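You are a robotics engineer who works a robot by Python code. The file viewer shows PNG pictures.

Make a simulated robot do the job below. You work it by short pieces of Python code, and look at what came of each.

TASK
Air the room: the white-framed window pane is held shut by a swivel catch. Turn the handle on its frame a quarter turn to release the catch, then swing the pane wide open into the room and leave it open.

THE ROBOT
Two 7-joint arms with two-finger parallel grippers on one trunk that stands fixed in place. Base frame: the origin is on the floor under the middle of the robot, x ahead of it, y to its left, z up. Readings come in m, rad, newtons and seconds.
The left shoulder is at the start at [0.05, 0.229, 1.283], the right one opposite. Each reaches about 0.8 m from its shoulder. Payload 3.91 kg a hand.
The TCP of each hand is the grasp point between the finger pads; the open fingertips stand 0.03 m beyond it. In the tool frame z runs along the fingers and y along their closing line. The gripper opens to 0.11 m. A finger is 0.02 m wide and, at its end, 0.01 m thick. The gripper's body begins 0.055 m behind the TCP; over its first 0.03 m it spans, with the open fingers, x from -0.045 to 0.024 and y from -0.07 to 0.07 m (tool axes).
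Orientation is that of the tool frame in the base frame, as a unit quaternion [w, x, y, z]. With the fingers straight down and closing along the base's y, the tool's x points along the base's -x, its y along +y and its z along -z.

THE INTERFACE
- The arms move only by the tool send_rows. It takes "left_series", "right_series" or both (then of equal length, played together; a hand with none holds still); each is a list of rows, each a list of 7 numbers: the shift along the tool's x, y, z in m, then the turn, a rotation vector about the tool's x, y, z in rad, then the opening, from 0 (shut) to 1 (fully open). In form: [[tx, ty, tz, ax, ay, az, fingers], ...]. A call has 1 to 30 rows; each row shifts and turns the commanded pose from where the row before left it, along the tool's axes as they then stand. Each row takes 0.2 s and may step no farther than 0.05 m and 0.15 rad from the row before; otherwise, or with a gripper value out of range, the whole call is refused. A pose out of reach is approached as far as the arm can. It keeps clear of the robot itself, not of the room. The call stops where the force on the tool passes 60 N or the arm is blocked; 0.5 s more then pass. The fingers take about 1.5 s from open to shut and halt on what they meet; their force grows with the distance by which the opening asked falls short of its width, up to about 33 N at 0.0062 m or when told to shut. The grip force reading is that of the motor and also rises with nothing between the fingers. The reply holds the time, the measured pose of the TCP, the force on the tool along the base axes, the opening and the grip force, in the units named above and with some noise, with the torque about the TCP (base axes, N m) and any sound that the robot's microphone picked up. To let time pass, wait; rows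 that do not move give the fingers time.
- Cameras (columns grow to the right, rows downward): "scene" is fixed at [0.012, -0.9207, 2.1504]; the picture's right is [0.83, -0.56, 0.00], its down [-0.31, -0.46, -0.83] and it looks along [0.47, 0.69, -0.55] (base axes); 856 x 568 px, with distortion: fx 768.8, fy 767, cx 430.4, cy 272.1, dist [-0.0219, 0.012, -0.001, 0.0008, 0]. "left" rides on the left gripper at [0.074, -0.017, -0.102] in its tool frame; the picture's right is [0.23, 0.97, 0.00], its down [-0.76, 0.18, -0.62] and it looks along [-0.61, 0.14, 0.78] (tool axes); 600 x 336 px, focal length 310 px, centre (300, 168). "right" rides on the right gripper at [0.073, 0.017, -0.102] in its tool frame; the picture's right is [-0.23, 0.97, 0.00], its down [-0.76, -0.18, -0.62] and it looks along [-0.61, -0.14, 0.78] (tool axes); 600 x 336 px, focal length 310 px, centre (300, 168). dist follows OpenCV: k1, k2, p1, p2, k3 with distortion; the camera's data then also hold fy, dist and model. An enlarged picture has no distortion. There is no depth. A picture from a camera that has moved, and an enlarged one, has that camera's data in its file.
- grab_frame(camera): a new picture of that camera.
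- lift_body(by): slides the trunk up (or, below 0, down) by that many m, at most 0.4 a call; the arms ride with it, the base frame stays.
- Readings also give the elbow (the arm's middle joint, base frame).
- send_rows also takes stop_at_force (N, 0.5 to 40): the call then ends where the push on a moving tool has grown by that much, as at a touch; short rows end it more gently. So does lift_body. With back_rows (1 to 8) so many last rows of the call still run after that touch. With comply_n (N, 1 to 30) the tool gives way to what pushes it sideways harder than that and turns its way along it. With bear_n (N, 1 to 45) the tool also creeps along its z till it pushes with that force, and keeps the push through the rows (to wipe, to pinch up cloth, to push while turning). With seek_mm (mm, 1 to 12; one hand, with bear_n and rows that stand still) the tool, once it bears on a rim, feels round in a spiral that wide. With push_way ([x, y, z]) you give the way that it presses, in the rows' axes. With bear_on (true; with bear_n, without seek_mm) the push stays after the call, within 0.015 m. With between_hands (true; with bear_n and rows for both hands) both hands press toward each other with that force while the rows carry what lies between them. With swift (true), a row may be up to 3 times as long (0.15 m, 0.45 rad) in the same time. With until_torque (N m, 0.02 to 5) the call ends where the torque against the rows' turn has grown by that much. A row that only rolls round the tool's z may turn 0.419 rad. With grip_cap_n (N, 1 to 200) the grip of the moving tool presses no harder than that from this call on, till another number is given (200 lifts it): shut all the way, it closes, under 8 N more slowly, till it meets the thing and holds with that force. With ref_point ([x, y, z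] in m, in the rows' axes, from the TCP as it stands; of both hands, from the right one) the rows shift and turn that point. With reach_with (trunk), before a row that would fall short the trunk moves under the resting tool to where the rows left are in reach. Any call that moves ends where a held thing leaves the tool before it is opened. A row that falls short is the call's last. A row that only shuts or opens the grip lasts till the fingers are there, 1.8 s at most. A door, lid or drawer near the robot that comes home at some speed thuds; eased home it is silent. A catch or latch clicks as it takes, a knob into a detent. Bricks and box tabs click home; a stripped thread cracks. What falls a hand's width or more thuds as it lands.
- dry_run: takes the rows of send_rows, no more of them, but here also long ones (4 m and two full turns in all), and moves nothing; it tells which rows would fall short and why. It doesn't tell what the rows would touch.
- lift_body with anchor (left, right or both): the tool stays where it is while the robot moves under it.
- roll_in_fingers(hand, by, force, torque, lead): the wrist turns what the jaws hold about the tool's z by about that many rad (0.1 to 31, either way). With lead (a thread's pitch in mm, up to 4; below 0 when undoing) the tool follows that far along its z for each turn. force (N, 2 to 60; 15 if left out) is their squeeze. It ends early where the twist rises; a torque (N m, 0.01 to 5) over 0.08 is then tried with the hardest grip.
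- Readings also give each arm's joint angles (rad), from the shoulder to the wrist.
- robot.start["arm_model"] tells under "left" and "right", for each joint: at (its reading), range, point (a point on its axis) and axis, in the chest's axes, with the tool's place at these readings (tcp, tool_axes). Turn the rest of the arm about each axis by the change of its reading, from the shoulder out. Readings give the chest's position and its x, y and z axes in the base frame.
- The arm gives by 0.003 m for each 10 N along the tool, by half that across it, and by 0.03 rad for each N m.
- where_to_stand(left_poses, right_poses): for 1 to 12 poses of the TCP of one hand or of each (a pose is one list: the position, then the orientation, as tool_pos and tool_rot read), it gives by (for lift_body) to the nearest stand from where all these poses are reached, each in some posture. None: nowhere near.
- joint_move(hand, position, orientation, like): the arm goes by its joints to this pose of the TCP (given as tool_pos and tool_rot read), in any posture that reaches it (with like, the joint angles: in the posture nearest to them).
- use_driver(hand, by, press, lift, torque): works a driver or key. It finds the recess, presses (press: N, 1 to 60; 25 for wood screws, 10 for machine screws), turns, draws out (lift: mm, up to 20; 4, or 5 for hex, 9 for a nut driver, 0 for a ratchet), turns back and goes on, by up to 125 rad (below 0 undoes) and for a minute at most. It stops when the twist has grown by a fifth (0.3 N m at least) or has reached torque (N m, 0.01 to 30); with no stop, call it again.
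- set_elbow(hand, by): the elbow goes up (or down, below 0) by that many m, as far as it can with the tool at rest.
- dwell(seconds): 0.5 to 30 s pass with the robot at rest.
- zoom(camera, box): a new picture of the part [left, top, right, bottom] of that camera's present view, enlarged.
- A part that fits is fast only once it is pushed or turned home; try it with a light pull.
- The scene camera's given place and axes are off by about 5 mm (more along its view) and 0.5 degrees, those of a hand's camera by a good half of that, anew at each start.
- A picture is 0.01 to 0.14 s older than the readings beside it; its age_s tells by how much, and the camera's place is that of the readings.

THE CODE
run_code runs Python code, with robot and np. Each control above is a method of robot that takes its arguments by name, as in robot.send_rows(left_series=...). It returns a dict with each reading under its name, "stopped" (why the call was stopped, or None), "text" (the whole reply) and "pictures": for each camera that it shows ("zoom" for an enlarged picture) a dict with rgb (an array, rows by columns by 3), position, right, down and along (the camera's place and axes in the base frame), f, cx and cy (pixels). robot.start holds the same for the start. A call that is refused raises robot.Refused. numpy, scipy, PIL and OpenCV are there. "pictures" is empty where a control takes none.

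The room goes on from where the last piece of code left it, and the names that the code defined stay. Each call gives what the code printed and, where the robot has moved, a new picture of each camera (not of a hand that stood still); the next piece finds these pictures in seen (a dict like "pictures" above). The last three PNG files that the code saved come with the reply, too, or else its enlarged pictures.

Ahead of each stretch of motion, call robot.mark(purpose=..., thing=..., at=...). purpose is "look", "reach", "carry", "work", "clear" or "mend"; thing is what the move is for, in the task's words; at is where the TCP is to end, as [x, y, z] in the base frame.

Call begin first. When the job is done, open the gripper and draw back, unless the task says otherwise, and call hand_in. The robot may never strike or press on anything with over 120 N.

Request:
begin()

```text
The code runs in /workdir/runs/start0.
time: 0.0
left_tool_pos: [0.2885, 0.0099, 1.5282]
left_tool_rot: [0.0, 0.0, 1.0, -0.001]
left_wrist_force: [-0.6, -0.4, -0.6]
left_wrist_torque: [0.03, -0.01, 0.02]
left_finger_gap: 0.1102
left_gripper_force: 0.0
left_joint angles: [2.798, 0.101, -1.855, 1.094, -0.396, 2.011, -2.049]
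left_elbow: [0.1585, 0.2413, 1.5726]
right_tool_pos: [0.3724, -0.3029, 1.5287]
right_tool_rot: [0.002, 0.0, 1.0, 0.0]
right_wrist_force: [-0.4, -0.7, 0.4]
right_wrist_torque: [-0.03, 0.0, -0.02]
right_finger_gap: 0.1099
right_gripper_force: 0.1
right_joint angles: [2.875, -0.23, 2.382, 1.058, 0.386, 2.011, 2.594]
right_elbow: [0.1426, -0.1704, 1.5729]
trunk travel left (down, up): [-0.503, 0.0]
chest position: [0.0005, -0.0, 1.2825]
chest axes: [[1.0, -0.0004, 0.0], [0.0004, 1.0, 0.0], [0.0, 0.0, 1.0]]
at 0 s; pictures: scene, right, left
```

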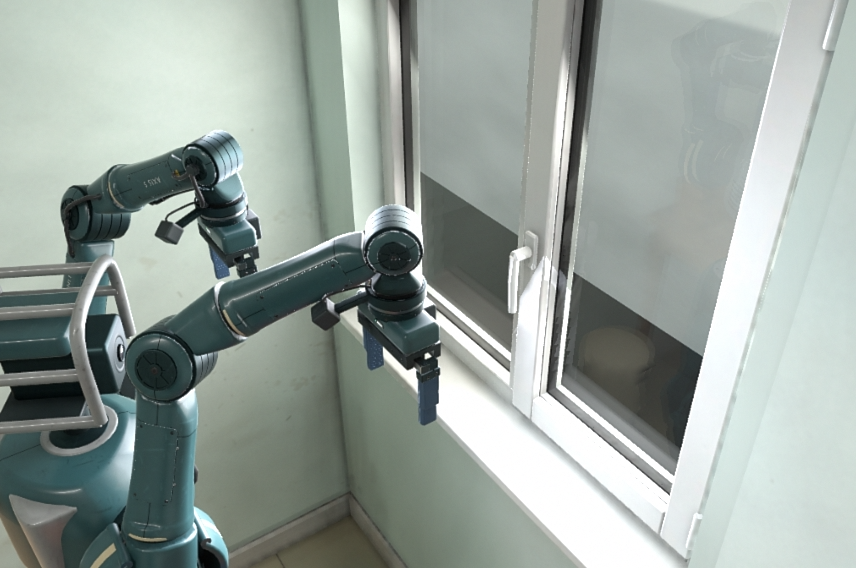

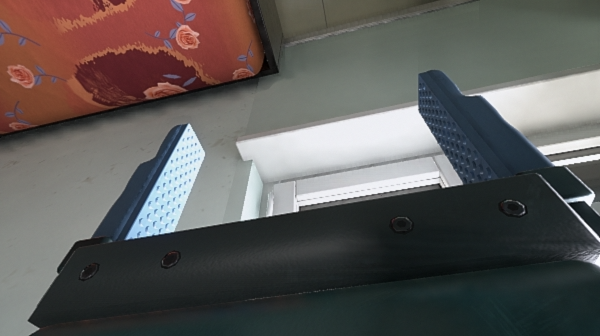

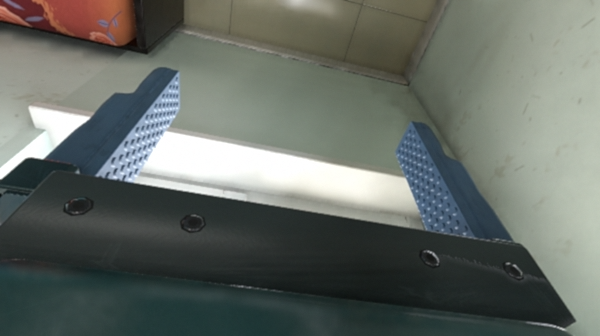

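```python
print(robot.start.keys())
for k,v in robot.start.items():
    if k not in ('pictures',): print(k, v)
for k,p in robot.start['pictures'].items():
    print(k,{a:(b if a!='rgb' else b.shape) for a,b in p.items()})
z1=robot.zoom(camera='scene',box=[470,210,590,330])
z2=robot.zoom(camera='scene',box=[600,400,800,568])
z3=robot.zoom(camera='scene',box=[706,0,856,150])
for z in (z1,z2,z3):
    print({a:(b if a!='rgb' else b.shape) for a,b in z['pictures']['zoom'].items()})
```

```text
dict_keys(['stopped', 'text', 'time', 'left_tool_pos', 'left_tool_rot', 'left_wrist_force', 'left_wrist_torque', 'left_finger_gap', 'left_gripper_force', 'left_joint angles', 'left_elbow', 'right_tool_pos', 'right_tool_rot', 'right_wrist_force', 'right_wrist_torque', 'right_finger_gap', 'right_gripper_force', 'right_joint angles', 'right_elbow', 'trunk travel left (down, up)', 'chest position', 'chest axes', 'pictures', 'arm_model'])
stopped None
text time: 0.0
left_tool_pos: [0.2885, 0.0099, 1.5282]
left_tool_rot: [0.0, 0.0, 1.0, -0.001]
left_wrist_force: [-0.6, -0.4, -0.6]
left_wrist_torque: [0.03, -0.01, 0.02]
left_finger_gap: 0.1102
left_gripper_force: 0.0
left_joint angles: [2.798, 0.101, -1.855, 1.094, -0.396, 2.011, -2.049]
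left_elbow: [0.1585, 0.2413, 1.5726]
right_tool_pos: [0.3724, -0.3029, 1.5287]
right_tool_rot: [0.002, 0.0, 1.0, 0.0]
right_wrist_force: [-0.4, -0.7, 0.4]
right_wrist_torque: [-0.03, 0.0, -0.02]
right_finger_gap: 0.1099
right_gripper_force: 0.1
right_joint angles: [2.875, -0.23, 2.382, 1.058, 0.386, 2.011, 2.594]
right_elbow: [0.1426, -0.1704, 1.5729]
trunk travel left (down, up): [-0.503, 0.0]
chest position: [0.0005, -0.0, 1.2825]
chest axes: [[1.0, -0.0004, 0.0], [0.0004, 1.0, 0.0], [0.0, 0.0, 1.0]]
time 0.0
left_tool_pos [0.2885, 0.0099, 1.5282]
left_tool_rot [0.0, 0.0, 1.0, -0.001]
left_wrist_force [-0.6, -0.4, -0.6]
left_wrist_torque [0.03, -0.01, 0.02]
left_finger_gap 0.1102
left_gripper_force 0.0
left_joint angles [2.798, 0.101, -1.855, 1.094, -0.396, 2.011, -2.049]
left_elbow [0.1585, 0.2413, 1.5726]
right_tool_pos [0.3724, -0.3029, 1.5287]
right_tool_rot [0.002, 0.0, 1.0, 0.0]
right_wrist_force [-0.4, -0.7, 0.4]
right_wrist_torque [-0.03, 0.0, -0.02]
right_finger_gap 0.1099
right_gripper_force 0.1
right_joint angles [2.875, -0.23, 2.382, 1.058, 0.386, 2.011, 2.594]
right_elbow [0.1426, -0.1704, 1.5729]
trunk travel left (down, up) [-0.503, 0.0]
chest position [0.0005, -0.0, 1.2825]
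chest axes [[1.0, -0.0004, 0.0], [0.0004, 1.0, 0.0], [0.0, 0.0, 1.0]]
arm_model {'left': {'at': [2.79864, 0.10088, -1.85546, 1.09432, -0.39671, 2.00992, -2.04989], 'range': [[-1.15192, 2.96706], [-0.40143, 2.56563], [-2.56563, 2.56563], [0.03491, 2.51327], [-2.86234, 2.86234], [-2.00713, 2.00713], [-3.00197, 3.00197]], 'point': [[0.05, 0.1646, 0.0], [0.05, 0.229, 0.0], [0.0811, 0.2384, 0.0871], [0.1597, 0.2411, 0.2904], [0.203, 0.1746, 0.348], [0.2881, 0.011, 0.4351], [0.2882, 0.0109, 0.3801]], 'axis': [[0.0, -1.0, 0.0], [-0.9417, 0.0, 0.3363], [-0.3346, -0.1007, -0.937], [0.8943, 0.2794, -0.3494], [-0.4174, 0.8023, -0.4267], [0.8871, 0.4615, 0.0], [-0.0008, 0.0014, 1.0]], 'slides': [False, False, False, False, False, False, False], 'tcp': [0.2883, 0.0107, 0.2451], 'tool_axes': [[-1.0, -0.0007, -0.0008], [-0.0007, 1.0, -0.0014], [0.0008, -0.0014, -1.0]]}, 'right': {'at': [2.87543, -0.23038, 2.3829, 1.05819, 0.38624, 2.00992, 2.59286], 'range': [[-1.15192, 2.96706], [-0.40143, 2.56563], [-2.56563, 2.56563], [0.03491, 2.51327], [-2.86234, 2.86234], [-2.00713, 2.00713], [-3.00197, 3.00197]], 'point': [[0.05, -0.1646, 0.0], [0.05, -0.229, 0.0], [0.0738, -0.2078, 0.0874], [0.1442, -0.1716, 0.2904], [0.2155, -0.2063, 0.3481], [0.373, -0.3026, 0.4351], [0.373, -0.3026, 0.3801]], 'axis': [[0.0, -1.0, 0.0], [0.9648, 0.0, -0.263], [0.2561, 0.2283, 0.9393], [0.6201, 0.7066, -0.3408], [0.7718, -0.4717, 0.4264], [0.5215, 0.8533, -0.0001], [0.0011, -0.0008, -1.0]], 'slides': [False, False, False, False, False, False, False], 'tcp': [0.3732, -0.3027, 0.2451], 'tool_axes': [[-1.0, -0.0001, -0.0011], [-0.0001, 1.0, -0.0008], [0.0011, -0.0008, -1.0]]}}
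scene {'position': array([ 0.012 , -0.9207,  2.1504]), 'right': array([ 0.8285, -0.5599,  0.    ]), 'down': array([-0.3097, -0.4582, -0.8331]), 'along': array([ 0.4665,  0.6903, -0.5531]), 'f': 768.8, 'cx': 430.4, 'cy': 272.1, 'fy': 767.0, 'dist': array([-0.0219,  0.012 , -0.001 ,  0.0008,  0.    ]), 'model': 'radial', 'age_s': 0.083, 'rgb': (568, 856, 3)}
right {'position': array([ 0.2999, -0.2849,  1.6308]), 'right': array([ 0.2269,  0.9739, -0.0012]), 'down': array([ 0.7611, -0.1765,  0.6243]), 'along': array([ 0.6077, -0.1426, -0.7813]), 'f': 310.4, 'cx': 300.0, 'cy': 168.0, 'age_s': 0.091, 'rgb': (336, 600, 3)}
left {'position': array([ 0.2149, -0.0054,  1.6294]), 'right': array([-0.2266,  0.974 , -0.0015]), 'down': array([0.7613, 0.178 , 0.6235]), 'along': array([ 0.6076,  0.1401, -0.7818]), 'f': 310.4, 'cx': 300.0, 'cy': 168.0, 'age_s': 0.083, 'rgb': (336, 600, 3)}
{'position': array([ 0.012 , -0.9207,  2.1504]), 'right': array([ 0.8285, -0.5599,  0.    ]), 'down': array([-0.3097, -0.4582, -0.8331]), 'along': array([ 0.4665,  0.6903, -0.5531]), 'f': 3631.1, 'cx': -42.6, 'cy': 293.8, 'age_s': 0.083, 'rgb': (569, 856, 3)}
{'position': array([ 0.012 , -0.9207,  2.1504]), 'right': array([ 0.8285, -0.5599,  0.    ]), 'down': array([-0.3097, -0.4582, -0.8331]), 'along': array([ 0.4665,  0.6903, -0.5531]), 'f': 2564.2, 'cx': -475.3, 'cy': -428.5, 'age_s': 0.083, 'rgb': (569, 856, 3)}
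{'position': array([ 0.012 , -0.9207,  2.1504]), 'right': array([ 0.8285, -0.5599,  0.    ]), 'down': array([-0.3097, -0.4582, -0.8331]), 'along': array([ 0.4665,  0.6903, -0.5531]), 'f': 2886.2, 'cx': -852.3, 'cy': 1028.3, 'age_s': 0.083, 'rgb': (569, 856, 3)}
at 0 s; pictures: 002_zoom.png, 003_zoom.png, 004_zoom.png
```

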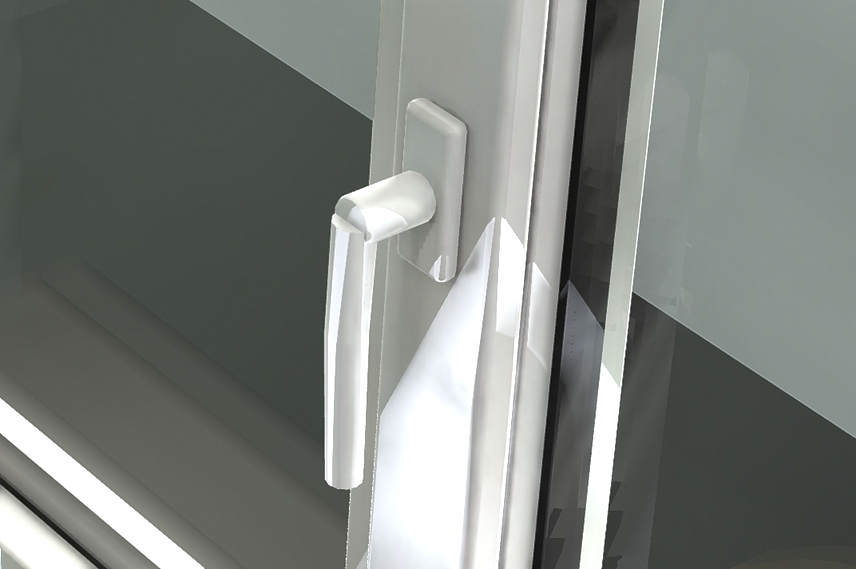

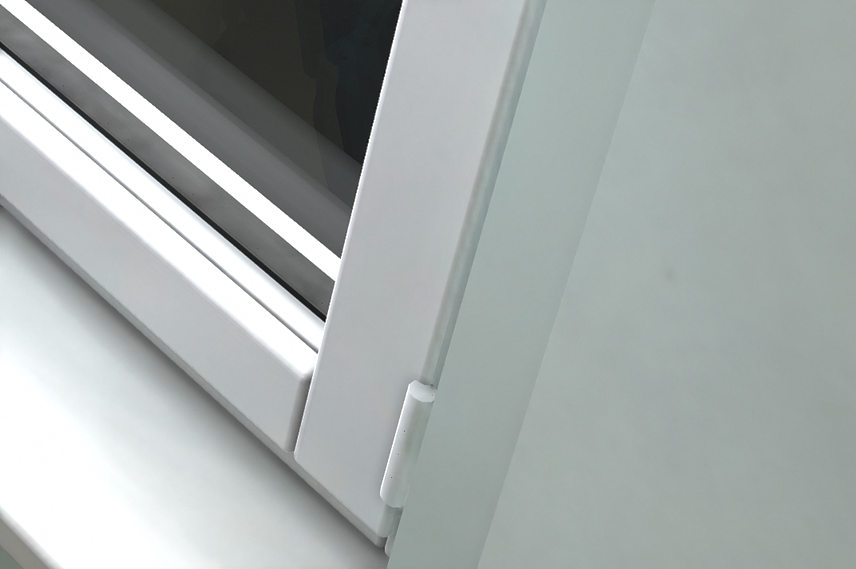

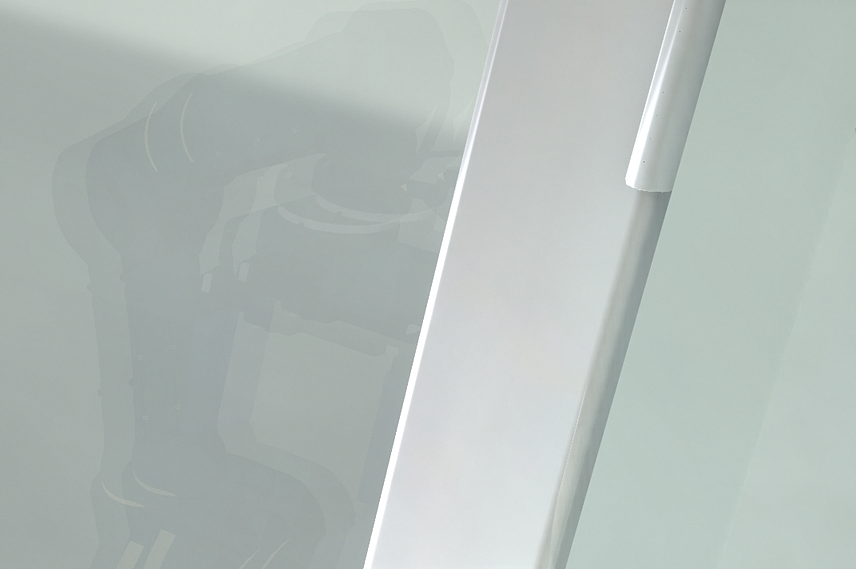

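```python
import cv2
from PIL import Image
from scipy.spatial.transform import Rotation as R
P0=robot.start['pictures']
def ray(p,u,v):
    if 'dist' in p and p.get('dist') is not None:
        K=np.array([[p['f'],0,p['cx']],[0,p['fy'],p['cy']],[0,0,1]])
        x,y=cv2.undistortPoints(np.array([[[u,v]]],float),K,np.array(p['dist'],float))[0,0]
    else:
        x=(u-p['cx'])/p['f']; y=(v-p['cy'])/p['f']
    d=np.array(p['right'])*x+np.array(p['down'])*y+np.array(p['along'])
    return np.array(p['position']),d/np.linalg.norm(d)
def proj(p,X):
    d=np.array(X)-p['position']
    c=np.array([d@p['right'],d@p['down'],d@p['along']])
    if 'dist' in p:
        K=np.array([[p['f'],0,p['cx']],[0,p['fy'],p['cy']],[0,0,1]])
        return cv2.projectPoints(c[None],np.zeros(3),np.zeros(3),K,np.array(p['dist'],float))[0].ravel()
    return np.array([p['cx']+p['f']*c[0]/c[2],p['cy']+p['f']*c[1]/c[2]])
def hit(p,u,v,ax,val):
    o,d=ray(p,u,v); return o+d*(val-o[ax])/d[ax]
def tri(rs):
    A=np.zeros((3,3));b=np.zeros(3)
    for o,d in rs:
        M=np.eye(3)-np.outer(d,d);A+=M;b+=M@o
    X=np.linalg.solve(A,b)
    return X,[np.linalg.norm(np.cross(X-o,d)) for o,d in rs]
np.set_printoptions(precision=4,suppress=True)
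zr=robot.zoom(camera='right',box=[220,120,380,220])['pictures']['zoom']
zr2=robot.zoom(camera='right',box=[400,60,600,200])['pictures']['zoom']
zl=robot.zoom(camera='left',box=[0,80,250,220])['pictures']['zoom']
print(hit(P0['left'],185,27,2,0),hit(P0['left'],405,78,2,0),hit(P0['right'],285,40,2,0),hit(P0['right'],440,2,2,0))
print(hit(P0['scene'],349,514,2,0),hit(P0['scene'],388,566,2,0),hit(P0['scene'],240,566,2,0))
```

```text
[ 0.7441 -0.4671  0.    ] [0.7397 0.7017 0.    ] [ 0.744  -0.4684  0.    ] [0.7428 0.2867 0.    ]
[0.7503 0.6717 0.    ] [0.7537 0.4208 0.    ] [0.3582 0.6861 0.    ]
at 0 s; pictures: 005_zoom.png, 006_zoom.png, 007_zoom.png
```

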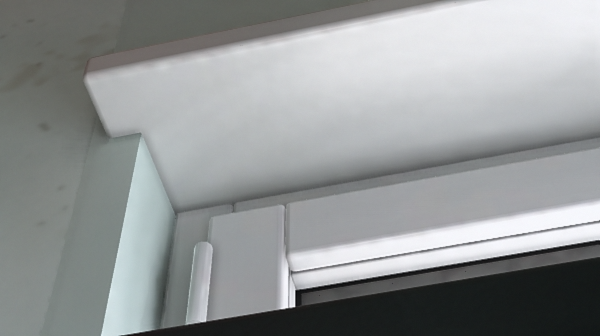

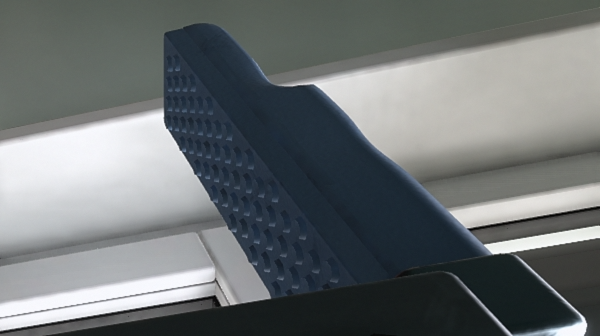

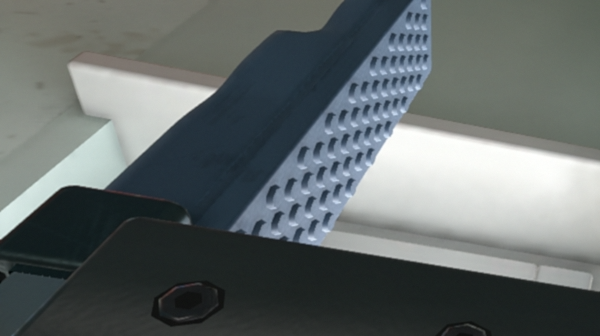

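```python
Z1=z1['pictures']['zoom'];Z2=z2['pictures']['zoom'];Z3=z3['pictures']['zoom']
print('junction R',tri([ray(Z2,295,453),ray(zr,287,205)]))
print('junction R top',tri([ray(Z2,310,375),ray(zr,288,255)]))
print('hinge bottom',tri([ray(Z2,392,500),ray(zr,203,246)]))
print('junction L',tri([ray(P0['scene'],531,418),ray(zr2,198,232),ray(zl,539,265)]))
print('sill corner',tri([ray(zr,86,76),ray(zl,69,64)]))
print('reveal corner',tri([ray(zr,141,133),ray(zl,112,120)]))
z4=robot.zoom(camera='scene',box=[470,330,610,450])['pictures']['zoom']
z5=robot.zoom(camera='scene',box=[330,0,630,250])['pictures']['zoom']
```

```text
junction R (array([ 0.843 , -0.4213,  0.9953]), [np.float64(0.005583258153200813), np.float64(0.005583258153200718)])
junction R top (array([ 0.842 , -0.4192,  1.056 ]), [np.float64(0.006203559928736322), np.float64(0.006203559928736597)])
hinge bottom (array([ 0.8327, -0.4863,  1.0373]), [np.float64(0.004574215302919449), np.float64(0.004574215302919616)])
junction L (array([ 0.8295, -0.0726,  1.0068]), [np.float64(0.009390035728254587), np.float64(0.00625700462334024), np.float64(0.006921117459933869)])
sill corner (array([ 0.6876, -0.5414,  0.9805]), [np.float64(0.0019241640586978596), np.float64(0.0019241640586979921)])
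reveal corner (array([ 0.7478, -0.5185,  0.98  ]), [np.float64(0.0022879504171260468), np.float64(0.002287950417126064)])
at 0 s; pictures: 008_zoom.png, 009_zoom.png
```

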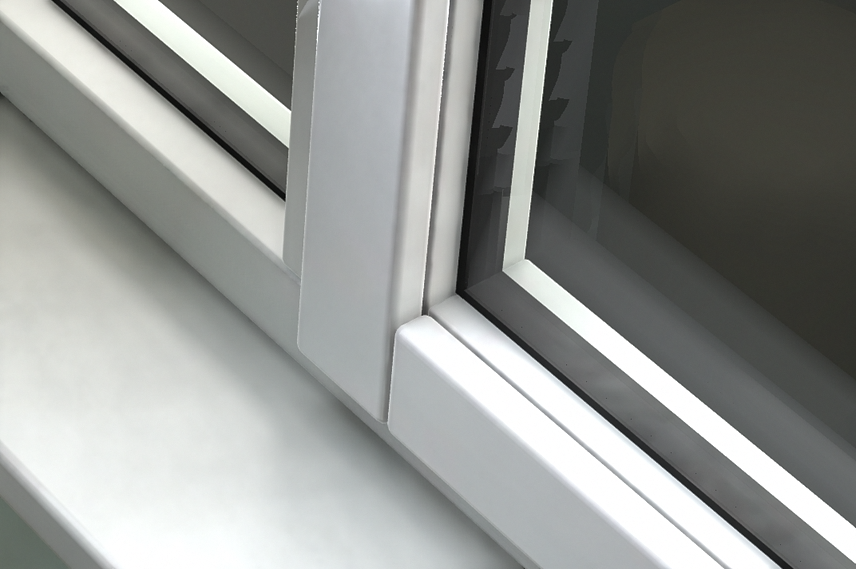

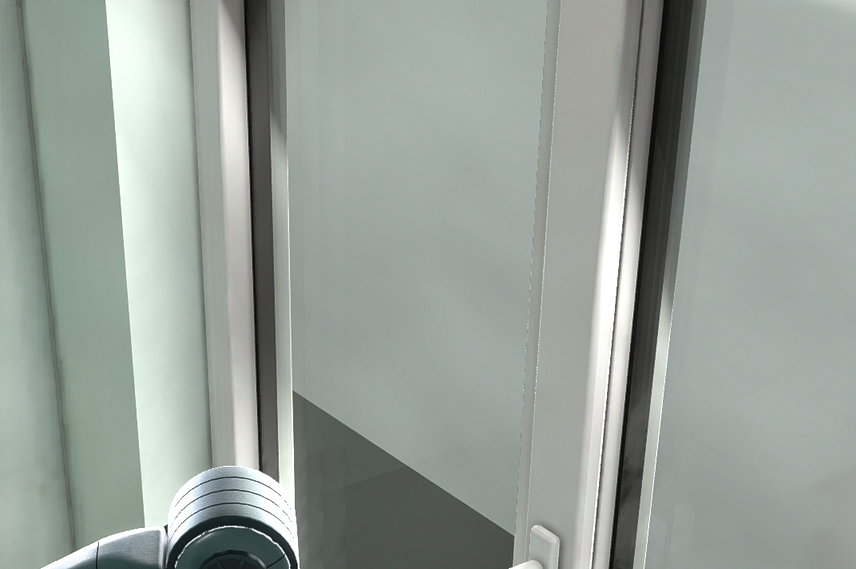

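```python
print('junction L',tri([ray(z4,387,423),ray(zr2,198,232)]),tri([ray(zl,539,265),ray(zr2,198,232)]))
for xf in (0.825,0.835,0.845):
    print('xf',xf)
    print(' stile L bottom', hit(z4,299,349,0,xf), hit(z4,387,423,0,xf))
    print(' stile R bottom', hit(Z2,295,457,0,xf), hit(Z2,380,545,0,xf))
    print(' hinge', hit(Z2,392,500,0,xf-0.005), hit(Z2,422,390,0,xf-0.005),hit(Z3,650,185,0,xf-0.005))
    b=hit(Z1,417,195,0,xf-0.01)
    print(' neck base',b,'plate', hit(Z1,408,98,0,xf-0.01),hit(Z1,458,130,0,xf-0.01),hit(Z1,397,250,0,xf-0.01),hit(Z1,443,283,0,xf-0.01))
    print(' neck top',hit(Z1,352,218,1,b[1]),'tip',hit(Z1,343,482,1,b[1]))
```

```text
junction L (array([ 0.8531, -0.0568,  0.9799]), [np.float64(0.004498363897004543), np.float64(0.0044983638970045)]) (array([ 0.8096, -0.0742,  1.0219]), [np.float64(0.001944796694870626), np.float64(0.001944796694870602)])
xf 0.825
 stile L bottom [ 0.825  -0.0277  1.0229] [ 0.825  -0.0878  1.0262]
 stile R bottom [ 0.825  -0.4345  1.0269] [ 0.825  -0.4922  1.02  ]
 hinge [ 0.82   -0.4941  1.062 ] [ 0.82   -0.4929  1.144 ] [ 0.82   -0.4851  1.8972]
 neck base [ 0.815  -0.0455  1.4158] plate [ 0.815  -0.0361  1.4541] [ 0.815  -0.0649  1.4543] [ 0.815  -0.0368  1.3861] [ 0.815  -0.0641  1.3857]
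 neck top [ 0.7831 -0.0455  1.4167] tip [ 0.7882 -0.0455  1.2908]
xf 0.835
 stile L bottom [ 0.835  -0.0168  1.009 ] [ 0.835  -0.0776  1.0124]
 stile R bottom [ 0.835  -0.4285  1.0131] [ 0.835  -0.4869  1.0061]
 hinge [ 0.83   -0.4889  1.0486] [ 0.83   -0.4877  1.1315] [ 0.83   -0.4797  1.8941]
 neck base [ 0.825  -0.0346  1.4066] plate [ 0.825  -0.0251  1.4454] [ 0.825  -0.0543  1.4456] [ 0.825  -0.0258  1.3766] [ 0.825  -0.0535  1.3762]
 neck top [ 0.7927 -0.0346  1.4076] tip [ 0.7978 -0.0346  1.2801]
xf 0.845
 stile L bottom [ 0.845  -0.0058  0.9951] [ 0.845  -0.0674  0.9986]
 stile R bottom [ 0.845  -0.4225  0.9993] [ 0.845  -0.4816  0.9922]
 hinge [ 0.84   -0.4836  1.0351] [ 0.84   -0.4824  1.1191] [ 0.84   -0.4743  1.8909]
 neck base [ 0.835  -0.0237  1.3975] plate [ 0.835  -0.0141  1.4367] [ 0.835  -0.0436  1.437 ] [ 0.835  -0.0148  1.3671] [ 0.835  -0.0428  1.3667]
 neck top [ 0.8023 -0.0237  1.3984] tip [ 0.8075 -0.0237  1.2694]
at 0 s; pictures: none, as the robot has not moved
```

```python
from scipy.spatial.transform import Slerp
def q2R(q): return R.from_quat([q[1],q[2],q[3],q[0]])
def R2q(r):
    q=r.as_quat(); return [q[3],q[0],q[1],q[2]]
def rows_from(p0,r0,poses):
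    rows=[];p=np.array(p0,float);r=r0
    for (p1,r1,g) in poses:
        rows.append([*map(float,r.inv().apply(np.array(p1)-p)),*map(float,(r.inv()*r1).as_rotvec()),float(g)])
        p=np.array(p1,float);r=r1
    return rows
AM=robot.start['arm_model']
def fk(q,side='right',chest=np.array([0.0005,0,1.2825])):
    m=AM[side];Rm=np.eye(3);t=np.zeros(3);pts=[]
    for i in range(7):
        a=np.array(m['axis'][i]);a/=np.linalg.norm(a);c=np.array(m['point'][i])
        pts.append(Rm@c+t+chest)
        Ri=R.from_rotvec(a*(q[i]-m['at'][i])).as_matrix()
        t=t+Rm@(c-Ri@c);Rm=Rm@Ri
    return Rm@np.array(m['tcp'])+t+chest,R.from_matrix(Rm@np.array(m['tool_axes']).T),np.array(pts)
q0=np.array(robot.start['right_joint angles'])
for q4 in (0.035,0.1,0.2,0.3,0.4,0.6,0.8,1.058):
    q=q0.copy();q[3]=q4;_,_,pts=fk(q);print(q4,np.linalg.norm(pts[5]-pts[1]))
p0=np.array(robot.start['right_tool_pos']);r0=q2R(robot.start['right_tool_rot'])
Rdown=q2R([0,0,1,0])
piv=np.array([0.795,-0.035,1.405]);hinge=np.array([0.83,-0.487,0])
def grasp(tilt,rad=0.065,back=0.008):
    r=R.from_euler('y',-(90-tilt),degrees=True)*Rdown
    return piv+[0,0,-rad]-r.apply([0,0,back]),r
def turned(p,r,a):
    T=R.from_euler('x',-a,degrees=True);return piv+T.apply(p-piv),T*r
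def swung(p,r,a,lag=0):
    T=R.from_euler('z',a,degrees=True);return hinge+T.apply(p-hinge),R.from_euler('z',a-lag,degrees=True)*r
for tilt in (0,10,15):
    pg,rg=grasp(tilt)
    poses=[(pg-rg.apply([0,0,0.11]),rg,0.6),(pg,rg,0.6)]
    for a in (30,60,90): poses.append((*turned(pg,rg,a),0.6))
    pt,rt=turned(pg,rg,90)
    for a in range(10,91,10): poses.append((*swung(pt,rt,a),0.6))
    d=robot.dry_run(right_series=rows_from(p0,r0,poses))
    print(tilt,d)
```

```text
0.035 0.6106897275119653
0.1 0.611319147150483
0.2 0.6110270593724798
0.3 0.6092081237163703
0.4 0.6058668901876352
0.6 0.5946547492847205
0.8 0.5775027604515222
1.058 0.5468879195899677
0 {'stopped': None, 'text': 'right hand would fall short: row 1, 2, 3, 4, 5, 6, 7, 8, 9, 10, 11, 12, 13, 14 (row 1: joint 1, 2, 3 at its end (1 is at the shoulder); short by 0.335 m and 1.169 rad; no clear posture reaches the last pose from here; it does with the tool turned by [0.0, 0.0, -0.524] rad about the base axes; with reach_with the robot looks for a place from which the rows are in reach)', 'right hand would fall short': 'row 1, 2, 3, 4, 5, 6, 7, 8, 9, 10, 11, 12, 13, 14 (row 1: joint 1, 2, 3 at its end (1 is at the shoulder); short by 0.335 m and 1.169 rad; no clear posture reaches the last pose from here; it does with the tool turned by [0.0, 0.0, -0.524] rad about the base axes; with reach_with the robot looks for a place from which the rows are in reach)', 'pictures': {}}
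10 {'stopped': None, 'text': 'right hand would fall short: row 1, 2, 3, 4, 5, 6, 7, 8, 9, 10, 11, 12, 13, 14 (row 1: joint 1, 2, 3 at its end (1 is at the shoulder); short by 0.314 m and 0.995 rad; no clear posture reaches the last pose from here; it does with the tool turned by [0.367, -0.07, -0.367] rad about the base axes; with reach_with the robot looks for a place from which the rows are in reach)', 'right hand would fall short': 'row 1, 2, 3, 4, 5, 6, 7, 8, 9, 10, 11, 12, 13, 14 (row 1: joint 1, 2, 3 at its end (1 is at the shoulder); short by 0.314 m and 0.995 rad; no clear posture reaches the last pose from here; it does with the tool turned by [0.367, -0.07, -0.367] rad about the base axes; with reach_with the robot looks for a place from which the rows are in reach)', 'pictures': {}}
15 {'stopped': None, 'text': 'right hand would fall short: row 1, 2, 3, 4, 5, 6, 7, 8, 9, 10, 11, 12, 13, 14 (row 1: joint 1, 2, 3 at its end (1 is at the shoulder); short by 0.304 m and 0.908 rad; no clear posture reaches the last pose from here; it does with the tool turned by [0.0, 0.0, -0.262] rad about the base axes; with reach_with the robot looks for a place from which the rows are in reach)', 'right hand would fall short': 'row 1, 2, 3, 4, 5, 6, 7, 8, 9, 10, 11, 12, 13, 14 (row 1: joint 1, 2, 3 at its end (1 is at the shoulder); short by 0.304 m and 0.908 rad; no clear posture reaches the last pose from here; it does with the tool turned by [0.0, 0.0, -0.262] rad about the base axes; with reach_with the robot looks for a place from which the rows are in reach)', 'pictures': {}}
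at 0 s; pictures: scene
```

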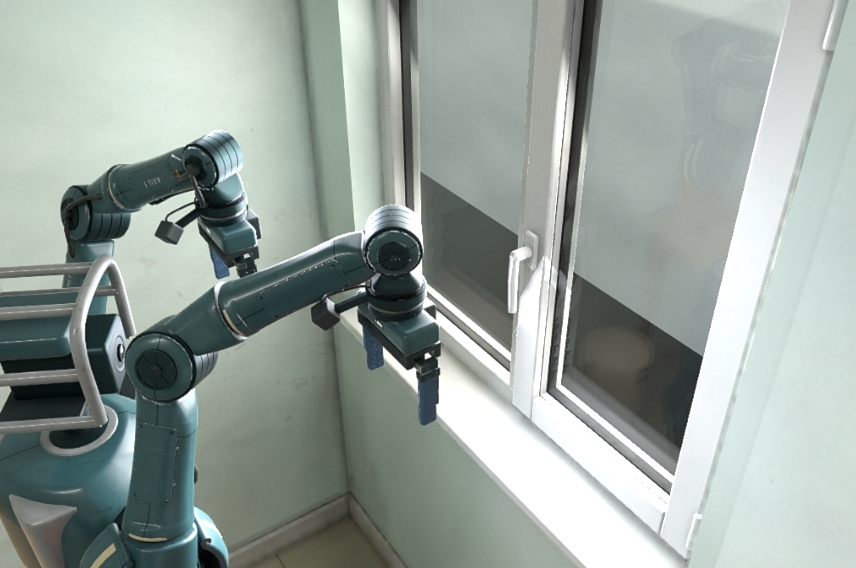

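```python
from scipy.optimize import least_squares
lim=np.array(AM['right']['range'])
def swivel(pts):
    s,e,w=pts[1],pts[3],pts[5];n=(w-s)/np.linalg.norm(w-s)
    dn=np.array([0,0,-1.]);dn-=n*(dn@n);dn/=np.linalg.norm(dn);out=np.cross(dn,n)
    v=e-s;return np.degrees(np.arctan2(v@out,v@dn))
def ik(p,r,qi,psi=None):
    def f(q):
        pp,rr,pts=fk(q)
        e=[*(pp-p)*10,*((rr*r.inv()).as_rotvec())*3,*(q-qi)*0.003]
        if psi is not None: e.append(np.radians(swivel(pts)-psi)*0.2)
        return e
    s=least_squares(f,np.clip(qi,lim[:,0]+1e-3,lim[:,1]-1e-3),bounds=(lim[:,0],lim[:,1]))
    pp,rr,pts=fk(s.x);return s.x,np.linalg.norm(pp-p),(rr*r.inv()).magnitude(),pts
print('start swivel',swivel(fk(q0)[2]))
tilt=15
pg,rg=grasp(tilt)
poses=[(pg-rg.apply([0,0,0.11]),rg),(pg,rg)]
for a in (30,60,90): poses.append(turned(pg,rg,a))
pt,rt=turned(pg,rg,90)
for a in range(10,91,10): poses.append(swung(pt,rt,a))
for psi in (60,90,120):
  for qi in ([1.8,0.2,1.5,1.2,0.4,0.8,2.0],[1.8,0.2,1.5,1.2,0.4,-0.8,1.0],[1.8,0.2,1.5,1.2,-2,0.8,-2.0]):
    q=np.array(qi);print('psi',psi,qi)
    for i,(p,r) in enumerate(poses):
        q,ep,er,pts=ik(p,r,q,psi)
        if i in (0,1,4,6,8,10,11,12,13): print(i,q.round(2),round(ep,3),round(er,3),'elb',pts[3].round(2),'wr',pts[5].round(2))
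```

```text
005 0.028 elb [ 0.19 -0.4   1.5 ] wr [ 0.36 -0.63  1.41]
13 [ 2.67  0.8   2.57  0.97  1.13  2.01 -0.28] 0.03 0.12 elb [ 0.16 -0.46  1.46] wr [ 0.35 -0.68  1.4 ]
psi 60 [1.8, 0.2, 1.5, 1.2, 0.4, -0.8, 1.0]
0 [ 1.49  0.14 -0.98  1.32  0.24 -1.32  0.91] 0.0 0.0 elb [ 0.36 -0.26  1.27] wr [ 0.5  -0.04  1.42]
1 [ 1.61 -0.09 -1.02  0.58  0.28 -0.83  0.82] 0.0 0.0 elb [ 0.36 -0.18  1.3 ] wr [ 0.6  -0.04  1.39]
4 [ 1.63 -0.06 -1.01  0.6  -0.16 -0.91 -0.45] 0.0 0.0 elb [ 0.36 -0.19  1.31] wr [ 0.6  -0.05  1.4 ]
6 [ 1.39  0.5  -0.91  1.66  0.22 -1.08 -0.66] 0.0 0.0 elb [ 0.33 -0.36  1.24] wr [ 0.47 -0.15  1.4 ]
8 [ 1.18  1.01 -0.64  2.04  0.87 -0.79 -0.96] 0.0 0.0 elb [ 0.22 -0.48  1.23] wr [ 0.38 -0.3   1.4 ]
10 [ 0.5   1.35  0.07  1.89  2.23 -0.72 -2.11] 0.0 0.0 elb [ 0.1  -0.53  1.23] wr [ 0.34 -0.46  1.4 ]
11 [ 0.37  1.41  0.19  1.62  2.62 -1.05 -2.47] 0.0 0.0 elb [ 0.09 -0.54  1.25] wr [ 0.34 -0.55  1.4 ]
12 [ 1.05  1.41 -0.49  1.22  2.78 -1.46 -2.65] 0.0 0.0 elb [ 0.11 -0.53  1.27] wr [ 0.36 -0.63  1.4 ]
13 [ 1.79  1.16 -1.25  0.49  2.86 -2.01 -2.79] 0.002 0.006 elb [ 0.19 -0.51  1.32] wr [ 0.39 -0.71  1.4 ]
psi 60 [1.8, 0.2, 1.5, 1.2, -2, 0.8, -2.0]
0 [ 1.92 -0.4   2.38  0.03 -2.86 -0.81  0.61] 0.088 0.132 elb [ 0.33 -0.12  1.37] wr [0.58 0.   1.47]
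1 [ 1.78 -0.35  2.16  0.03 -2.73 -0.56  0.65] 0.013 0.015 elb [ 0.34 -0.14  1.33] wr [ 0.62 -0.03  1.4 ]
4 [ 1.79 -0.33  1.69  0.03 -2.86 -0.61 -0.39] 0.014 0.018 elb [ 0.34 -0.15  1.35] wr [ 0.62 -0.04  1.41]
6 [ 1.93 -0.21  2.17  0.03 -2.41 -0.51 -1.28] 0.157 0.166 elb [ 0.34 -0.18  1.38] wr [ 0.61 -0.11  1.49]
8 [ 1.99  0.27  1.97  0.03 -0.91 -1.23 -2.6 ] 0.197 0.39 elb [ 0.32 -0.33  1.4 ] wr [ 0.59 -0.4   1.52]
10 [ 1.98  0.62  1.84  0.03 -0.56 -1.81 -2.83] 0.159 0.327 elb [ 0.27 -0.42  1.37] wr [ 0.5  -0.59  1.47]
11 [ 1.97  0.75  1.81  0.03 -0.47 -2.   -2.87] 0.12 0.231 elb [ 0.25 -0.45  1.36] wr [ 0.46 -0.65  1.45]
12 [ 1.95  0.82  2.41  0.03 -1.03 -2.01 -2.89] 0.09 0.011 elb [ 0.24 -0.46  1.34] wr [ 0.43 -0.68  1.43]
13 [ 1.93  0.87  2.57  0.03 -1.13 -2.01 -2.9 ] 0.062 0.203 elb [ 0.23 -0.47  1.33] wr [ 0.42 -0.7   1.41]
psi 90 [1.8, 0.2, 1.5, 1.2, 0.4, 0.8, 2.0]
0 [ 1.13 -0.4   0.04  1.42  2.86  1.23  3.  ] 0.036 0.173 elb [ 0.32 -0.11  1.18] wr [ 0.5  -0.09  1.42]
1 [ 1.4  -0.4   0.38  0.75  2.74  0.77  3.  ] 0.028 0.156 elb [ 0.34 -0.11  1.25] wr [ 0.61 -0.09  1.39]
4 [ 1.59 -0.09 -0.87  0.59  2.86  0.9   2.65] 0.001 0.007 elb [ 0.36 -0.19  1.3 ] wr [ 0.6  -0.05  1.4 ]
6 [ 1.03 -0.39  0.08  1.65  2.86  1.09  1.43] 0.007 0.045 elb [ 0.31 -0.11  1.15] wr [ 0.47 -0.14  1.41]
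8 [ 1.07 -0.4   0.12  2.08  2.86  1.67  1.25] 0.044 0.407 elb [ 0.31 -0.11  1.16] wr [ 0.35 -0.19  1.45]
10 [ 2.47 -0.17  2.06  1.89  2.08  2.01 -0.47] 0.006 0.023 elb [ 0.25 -0.19  1.52] wr [ 0.34 -0.46  1.41]
11 [ 2.58  0.18  2.17  1.63  1.71  2.01 -0.56] 0.005 0.023 elb [ 0.22 -0.3   1.53] wr [ 0.34 -0.55  1.41]
12 [ 2.63  0.52  2.34  1.25  1.42  2.01 -0.45] 0.006 0.031 elb [ 0.19 -0.4   1.5 ] wr [ 0.36 -0.63  1.41]
13 [ 2.67  0.8   2.57  0.97  1.13  2.01 -0.28] 0.029 0.121 elb [ 0.16 -0.46  1.46] wr [ 0.35 -0.68  1.4 ]
psi 90 [1.8, 0.2, 1.5, 1.2, 0.4, -0.8, 1.0]
0 [ 1.79  0.25 -1.46  1.32  0.55 -1.19  1.22] 0.0 0.0 elb [ 0.35 -0.29  1.35] wr [ 0.5  -0.04  1.42]
1 [ 1.75 -0.05 -1.51  0.58  0.65 -0.77  1.  ] 0.0 0.0 elb [ 0.35 -0.19  1.34] wr [ 0.6  -0.04  1.39]
4 [ 1.77 -0.01 -1.51  0.6   0.22 -0.9  -0.25] 0.0 0.0 elb [ 0.35 -0.21  1.34] wr [ 0.6  -0.05  1.4 ]
6 [ 1.81  0.64 -1.51  1.66  0.34 -0.97 -0.22] 0.0 0.0 elb [ 0.3  -0.4   1.35] wr [ 0.47 -0.15  1.4 ]
8 [ 2.09  1.18 -1.76  2.04  0.67 -0.46 -0.4 ] 0.0 0.0 elb [ 0.17 -0.51  1.35] wr [ 0.38 -0.3   1.4 ]
10 [ 2.96  1.56 -2.57  1.89  2.62 -0.57 -2.4 ] 0.001 0.001 elb [ 0.07 -0.54  1.29] wr [ 0.34 -0.46  1.41]
11 [ 2.2   1.59 -1.79  1.62  2.86 -0.98 -2.65] 0.0 0.001 elb [ 0.06 -0.54  1.29] wr [ 0.34 -0.55  1.41]
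12 [ 2.97  1.62 -2.51  1.39  2.86 -1.34 -2.68] 0.024 0.07 elb [ 0.07 -0.54  1.28] wr [ 0.33 -0.62  1.4 ]
13 [ 2.97  1.61 -2.49  1.2   2.86 -1.6  -2.72] 0.064 0.182 elb [ 0.07 -0.54  1.28] wr [ 0.31 -0.67  1.4 ]
psi 90 [1.8, 0.2, 1.5, 1.2, -2, 0.8, -2.0]
0 [ 1.91 -0.4   1.75  0.03 -2.21 -0.82  0.58] 0.088 0.131 elb [ 0.33 -0.13  1.38] wr [0.59 0.   1.47]
1 [ 1.77 -0.35  1.64  0.03 -2.2  -0.56  0.64] 0.013 0.015 elb [ 0.34 -0.14  1.34] wr [ 0.62 -0.03  1.4 ]
4 [ 1.79 -0.33  1.64  0.03 -2.83 -0.61 -0.38] 0.014 0.018 elb [ 0.34 -0.15  1.35] wr [ 0.62 -0.04  1.41]
6 [ 1.92 -0.21  1.64  0.03 -1.87 -0.52 -1.29] 0.157 0.166 elb [ 0.34 -0.18  1.39] wr [ 0.61 -0.11  1.49]
8 [ 1.98  0.27  1.45  0.03 -0.39 -1.24 -2.6 ] 0.197 0.39 elb [ 0.32 -0.33  1.4 ] wr [ 0.59 -0.4   1.52]
10 [ 1.97  0.62  1.33  0.03 -0.03 -1.81 -2.82] 0.159 0.327 elb [ 0.27 -0.42  1.38] wr [ 0.5  -0.59  1.47]
11 [ 1.95  0.75  1.3   0.03  0.06 -2.01 -2.86] 0.12 0.231 elb [ 0.25 -0.45  1.37] wr [ 0.46 -0.65  1.45]
12 [ 1.92  0.82  0.98  0.03  0.44 -2.01 -2.87] 0.091 0.005 elb [ 0.23 -0.47  1.36] wr [ 0.44 -0.68  1.43]
13 [ 1.88  0.88  0.08  0.03  1.42 -2.01 -2.86] 0.06 0.2 elb [ 0.23 -0.47  1.36] wr [ 0.42 -0.7   1.41]
psi 120 [1.8, 0.2, 1.5, 1.2, 0.4, 0.8, 2.0]
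0 [ 1.13 -0.4   0.03  1.42  2.86  1.23  3.  ] 0.035 0.173 elb [ 0.32 -0.11  1.18] wr [ 0.5  -0.09  1.42]
1 [ 1.4  -0.4   0.37  0.76  2.75  0.78  3.  ] 0.028 0.157 elb [ 0.34 -0.11  1.25] wr [ 0.6  -0.09  1.39]
4 [ 1.59 -0.09 -0.88  0.58  2.86  0.89  2.66] 0.002 0.012 elb [ 0.36 -0.18  1.3 ] wr [ 0.61 -0.05  1.4 ]
6 [ 1.03 -0.35  0.03  1.65  2.86  1.1   1.49] 0.008 0.055 elb [ 0.31 -0.12  1.15] wr [ 0.47 -0.13  1.41]
8 [ 1.07 -0.4   0.11  2.09  2.86  1.66  1.26] 0.045 0.406 elb [ 0.31 -0.11  1.16] wr [ 0.35 -0.19  1.45]
10 [ 2.46 -0.18  2.06  1.89  2.09  2.01 -0.47] 0.007 0.027 elb [ 0.25 -0.19  1.52] wr [ 0.34 -0.46  1.41]
11 [ 2.58  0.18  2.17  1.63  1.72  2.01 -0.55] 0.005 0.026 elb [ 0.22 -0.3   1.53] wr [ 0.34 -0.54  1.41]
12 [ 2.63  0.52  2.33  1.26  1.42  2.01 -0.45] 0.007 0.035 elb [ 0.19 -0.4   1.5 ] wr [ 0.36 -0.63  1.41]
13 [ 2.66  0.8   2.57  0.96  1.14  2.01 -0.28] 0.029 0.122 elb [ 0.16 -0.46  1.46] wr [ 0.35 -0.68  1.4 ]
psi 120 [1.8, 0.2, 1.5, 1.2, 0.4, -0.8, 1.0]
0 [ 2.11  0.21 -1.95  1.32  0.83 -0.98  1.5 ] 0.0 0.0 elb [ 0.32 -0.28  1.44] wr [ 0.5  -0.04  1.42]
1 [ 1.89 -0.08 -2.    0.58  1.04 -0.65  1.15] 0.0 0.0 elb [ 0.35 -0.19  1.37] wr [ 0.6  -0.04  1.39]
4 [ 1.92 -0.04 -2.    0.6   0.6  -0.84 -0.07] 0.0 0.0 elb [ 0.34 -0.2   1.38] wr [ 0.6  -0.05  1.4 ]
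6 [ 2.25  0.54 -2.12  1.66  0.4  -0.83  0.24] 0.0 0.0 elb [ 0.27 -0.38  1.45] wr [ 0.47 -0.15  1.41]
8 [ 2.73  0.97 -2.57  2.04  0.01 -0.32  0.54] 0.0 0.0 elb [ 0.14 -0.48  1.44] wr [ 0.38 -0.3   1.41]
10 [ 2.96  1.55 -2.57  1.88 -0.5   0.57  0.73] 0.002 0.002 elb [ 0.07 -0.54  1.3 ] wr [ 0.34 -0.46  1.41]
11 [ 0.13  2.14 -0.32  1.62  0.65  1.1  -0.19] 0.0 0.0 elb [ 0.05 -0.49  1.45] wr [ 0.34 -0.55  1.4 ]
12 [-0.13  2.06 -0.16  1.22  0.57  1.53 -0.09] 0.0 0.0 elb [ 0.09 -0.5   1.42] wr [ 0.36 -0.63  1.4 ]
13 [-0.87  2.03  0.61  0.52  0.47  2.01  0.11] 0.004 0.01 elb [ 0.17 -0.5   1.37] wr [ 0.39 -0.71  1.4 ]
psi 120 [1.8, 0.2, 1.5, 1.2, -2, 0.8, -2.0]
0 [ 1.9  -0.4   1.06  0.03 -1.53 -0.83  0.58] 0.088 0.131 elb [ 0.32 -0.12  1.39] wr [0.58 0.   1.47]
1 [ 1.76 -0.35  1.11  0.03 -1.67 -0.57  0.63] 0.013 0.015 elb [ 0.34 -0.14  1.35] wr [ 0.62 -0.03  1.4 ]
4 [ 1.78 -0.33  1.11  0.03 -2.29 -0.62 -0.39] 0.014 0.018 elb [ 0.34 -0.15  1.35] wr [ 0.62 -0.04  1.41]
6 [ 1.91 -0.21  1.11  0.03 -1.35 -0.53 -1.29] 0.157 0.166 elb [ 0.34 -0.18  1.39] wr [ 0.61 -0.11  1.49]
8 [ 1.98  0.27  0.92  0.03  0.13 -1.24 -2.59] 0.197 0.39 elb [ 0.32 -0.33  1.41] wr [ 0.59 -0.4   1.52]
10 [ 1.96  0.62  0.81  0.03  0.49 -1.81 -2.81] 0.159 0.327 elb [ 0.27 -0.42  1.39] wr [ 0.5  -0.59  1.47]
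11 [ 1.94  0.75  0.78  0.03  0.58 -2.   -2.85] 0.12 0.231 elb [ 0.25 -0.45  1.37] wr [ 0.46 -0.65  1.45]
12 [ 1.91  0.83  0.12  0.03  1.32 -2.01 -2.86] 0.089 0.014 elb [ 0.24 -0.46  1.37] wr [ 0.43 -0.68  1.43]
13 [ 1.8   1.16 -1.26  0.48  2.86 -2.01 -2.8 ] 0.002 0.008 elb [ 0.19 -0.51  1.32] wr [ 0.39 -0.71  1.4 ]
at 0 s; pictures: none, as the robot has not moved
```

```python
print('start swivel',swivel(fk(q0)[2]))
def segd(p,a,b):
    t=np.clip((p-a)@(b-a)/((b-a)@(b-a)),0,1);return np.linalg.norm(p-a-t*(b-a))
pg,rg=grasp(15)
for tgt in (pg-rg.apply([0,0,0.11]),np.array([0.62,-0.12,1.42]),np.array([0.62,-0.2,1.5])):
  for psi in (0,30,60):
    q,ep,er,pts=ik(tgt,rg,np.array([1.4,0.1,-0.7,1.3,0.2,-1.3,0.9]),psi)
    path=[fk(q0+(q-q0)*s)[0] for s in np.linspace(0,1,21)]
    print(tgt,psi,q.round(2),round(ep,3),'dev',round(max(segd(p,p0,tgt) for p in path),3),'mid',path[10])
for via in ([0.6,-0.35,1.5],[0.62,-0.3,1.55],[0.65,-0.35,1.42],[0.55,-0.4,1.5],[0.55,-0.3,1.62]):
    poses=[(np.array(via),rg,0.6),(pg-rg.apply([0,0,0.11]),rg,0.6),(pg,rg,0.6)]
    for a in (30,60,90): poses.append((*turned(pg,rg,a),0.6))
    pt,rt=turned(pg,rg,90)
    for a in range(10,81,10): poses.append((*swung(pt,rt,a),0.6))
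    print(via,robot.dry_run(right_series=rows_from(p0,r0,poses))['text'])
```

```text
start swivel -145.76719294545268
[ 0.681  -0.035   1.3705] 0 [ 1.17 -0.38 -0.16  1.32 -0.42 -1.26  0.25] 0.0 dev 0.289 mid [ 0.4528 -0.5078  1.7141]
[ 0.681  -0.035   1.3705] 30 [ 1.28 -0.08 -0.55  1.32 -0.09 -1.34  0.57] 0.0 dev 0.346 mid [ 0.3534 -0.5404  1.7768]
[ 0.681  -0.035   1.3705] 60 [ 1.49  0.14 -0.98  1.32  0.24 -1.32  0.91] 0.0 dev 0.413 mid [ 0.2253 -0.5341  1.8383]
[ 0.62 -0.12  1.42] 0 [ 1.18 -0.26 -0.1   1.66 -0.27 -1.55  0.08] 0.0 dev 0.32 mid [ 0.3973 -0.5762  1.6832]
[ 0.62 -0.12  1.42] 30 [ 1.29  0.11 -0.46  1.66  0.09 -1.59  0.47] 0.0 dev 0.389 mid [ 0.2809 -0.6182  1.7298]
[ 0.62 -0.12  1.42] 60 [ 1.53  0.4  -0.89  1.66  0.43 -1.49  0.84] 0.0 dev 0.466 mid [ 0.1303 -0.6141  1.7768]
[ 0.62 -0.2   1.5 ] 0 [ 1.43 -0.07 -0.01  1.52 -0.07 -1.64  0.01] 0.0 dev 0.359 mid [ 0.3664 -0.6161  1.7047]
[ 0.62 -0.2   1.5 ] 30 [ 1.5   0.27 -0.41  1.52  0.32 -1.59  0.38] 0.0 dev 0.43 mid [ 0.2432 -0.6555  1.7372]
[ 0.62 -0.2   1.5 ] 60 [ 1.73  0.55 -0.89  1.52  0.68 -1.42  0.69] 0.0 dev 0.509 mid [ 0.0861 -0.6454  1.7733]
[0.6, -0.35, 1.5] right hand would fall short: row 2, 3, 4, 5, 6, 7, 8, 9, 10, 11 (row 2: joint 2, 3 at its end (1 is at the shoulder); short by 0.252 m and 0.0 rad; another posture of the arm reaches the last pose; with reach_with the robot looks for a place from which the rows are in reach)
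[0.62, -0.3, 1.55] right hand would fall short: row 2, 3, 4, 5, 6, 7, 8, 9, 10, 11 (row 2: joint 2, 3 at its end (1 is at the shoulder); short by 0.251 m and 0.0 rad; another posture of the arm reaches the last pose; with reach_with the robot looks for a place from which the rows are in reach)
[0.65, -0.35, 1.42] right hand would fall short: row 2, 3, 4, 5, 6, 7, 8, 9, 10, 11, 12, 13 (row 2: the arm would meet the robot's body; short by 0.24 m and 0.0 rad; another posture of the arm reaches the last pose; with reach_with the robot looks for a place from which the rows are in reach)
[0.55, -0.4, 1.5] right hand would fall short: row 2, 3, 4, 5, 6, 7, 8, 9, 10, 11 (row 2: joint 2, 3 at its end (1 is at the shoulder); short by 0.27 m and 0.0 rad; another posture of the arm reaches the last pose; with reach_with the robot looks for a place from which the rows are in reach)
[0.55, -0.3, 1.62] right hand would fall short: row 2, 3, 4, 5, 6, 7, 8, 9, 10, 11 (row 2: joint 2, 3 at its end (1 is at the shoulder); short by 0.304 m and 0.0 rad; another posture of the arm reaches the last pose; with reach_with the robot looks for a place from which the rows are in reach)
at 0 s; pictures: scene
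```

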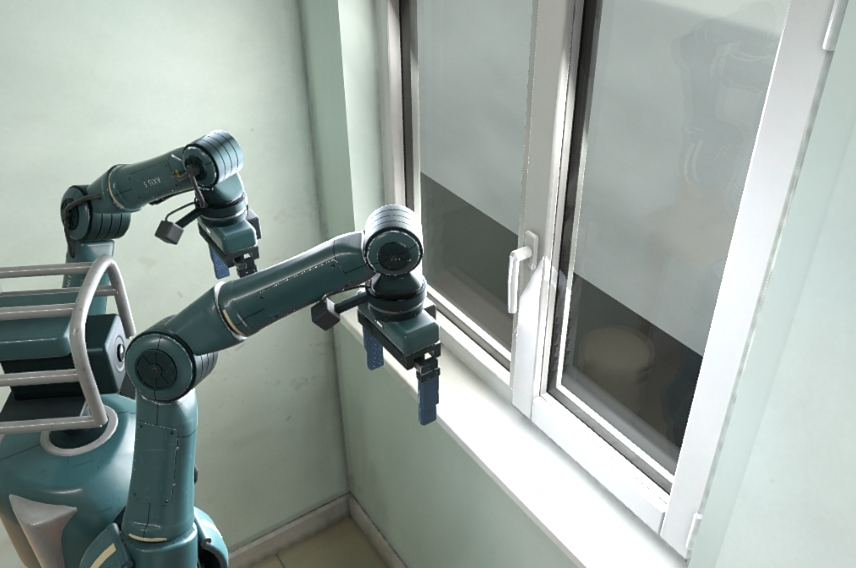

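```python
pg,rg=grasp(15)
pre=pg-rg.apply([0,0,0.14])
ql,ep,er,pts=ik(pre,rg,np.array([1.4,0.1,-0.7,1.3,0.2,-1.3,0.9]),45)
print(pre,ql,ep,pts[3],pts[5])
robot.mark(purpose='reach',thing='window handle',at=list(map(float,pre)))
try:
    o=robot.joint_move(hand='right',position=list(map(float,pre)),orientation=list(map(float,R2q(rg))),like=list(map(float,ql)))
    print(o['text'])
except robot.Refused as e:
    print('refused',e)
```

```text
[ 0.652  -0.035   1.3783] [ 1.3551  0.0564 -0.7498  1.4509  0.0733 -1.4466  0.7394] 1.1255907539793474e-07 [ 0.3567 -0.233   1.2304] [ 0.4685 -0.0351  1.4274]
time: 9.6
left_tool_pos: [0.2885, 0.01, 1.5282]
left_tool_rot: [0.0, 0.0, 1.0, -0.001]
left_wrist_force: [-0.3, 1.0, 0.2]
left_wrist_torque: [0.01, 0.01, 0.02]
left_finger_gap: 0.1102
left_gripper_force: 0.1
left_joint angles: [2.798, 0.101, -1.855, 1.098, -0.396, 2.007, -2.049]
left_elbow: [0.1616, 0.2439, 1.5749]
right_tool_pos: [0.6533, -0.034, 1.3784]
right_tool_rot: [0.607, -0.001, 0.795, 0.001]
right_wrist_force: [0.4, 0.5, 0.3]
right_wrist_torque: [-0.02, 0.0, -0.02]
right_finger_gap: 0.1099
right_gripper_force: 0.0
right_joint angles: [2.026, 0.288, -1.745, 1.449, 0.737, -1.145, 1.426]
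right_elbow: [0.3212, -0.2962, 1.417]
trunk travel left (down, up): [-0.503, 0.0]
chest position: [-0.0002, 0.0001, 1.2836]
chest axes: [[1.0, 0.0, 0.0], [0.0, 1.0, -0.0001], [0.0, 0.0001, 1.0]]
at 10 s; pictures: scene, right
```

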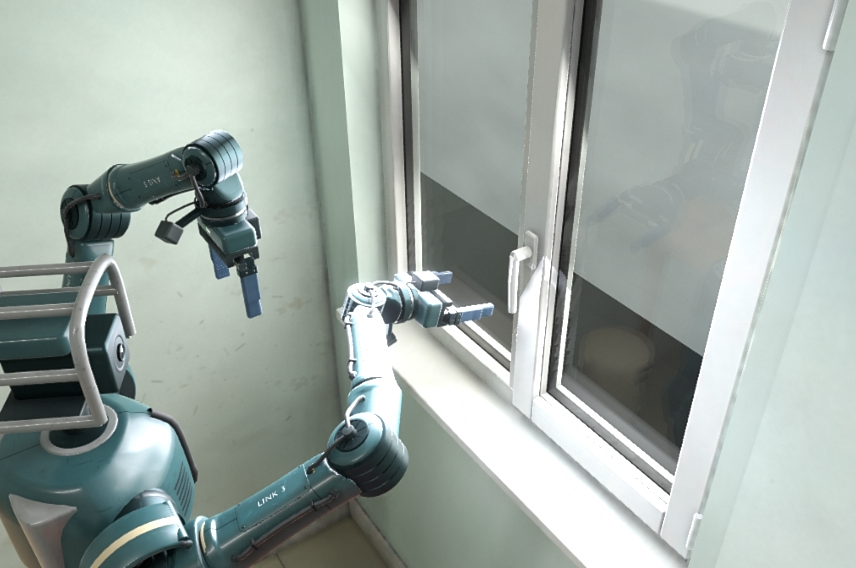

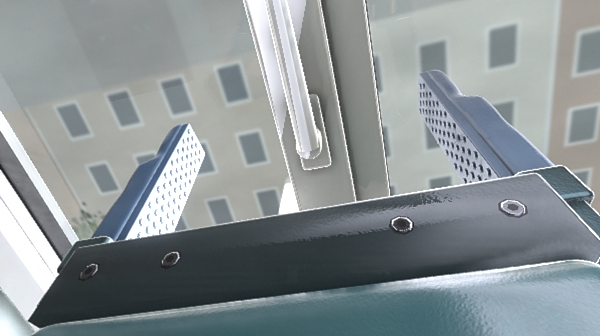

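```python
S1=dict(seen);o1=o
h1=robot.zoom(camera='right',box=[230,85,390,185])['pictures']['zoom']
h2=robot.zoom(camera='right',box=[160,0,440,180])['pictures']['zoom']
s1=robot.zoom(camera='scene',box=[400,220,560,340])['pictures']['zoom']
```

```text
at 10 s; pictures: 022_zoom.png, 023_zoom.png, 024_zoom.png
```

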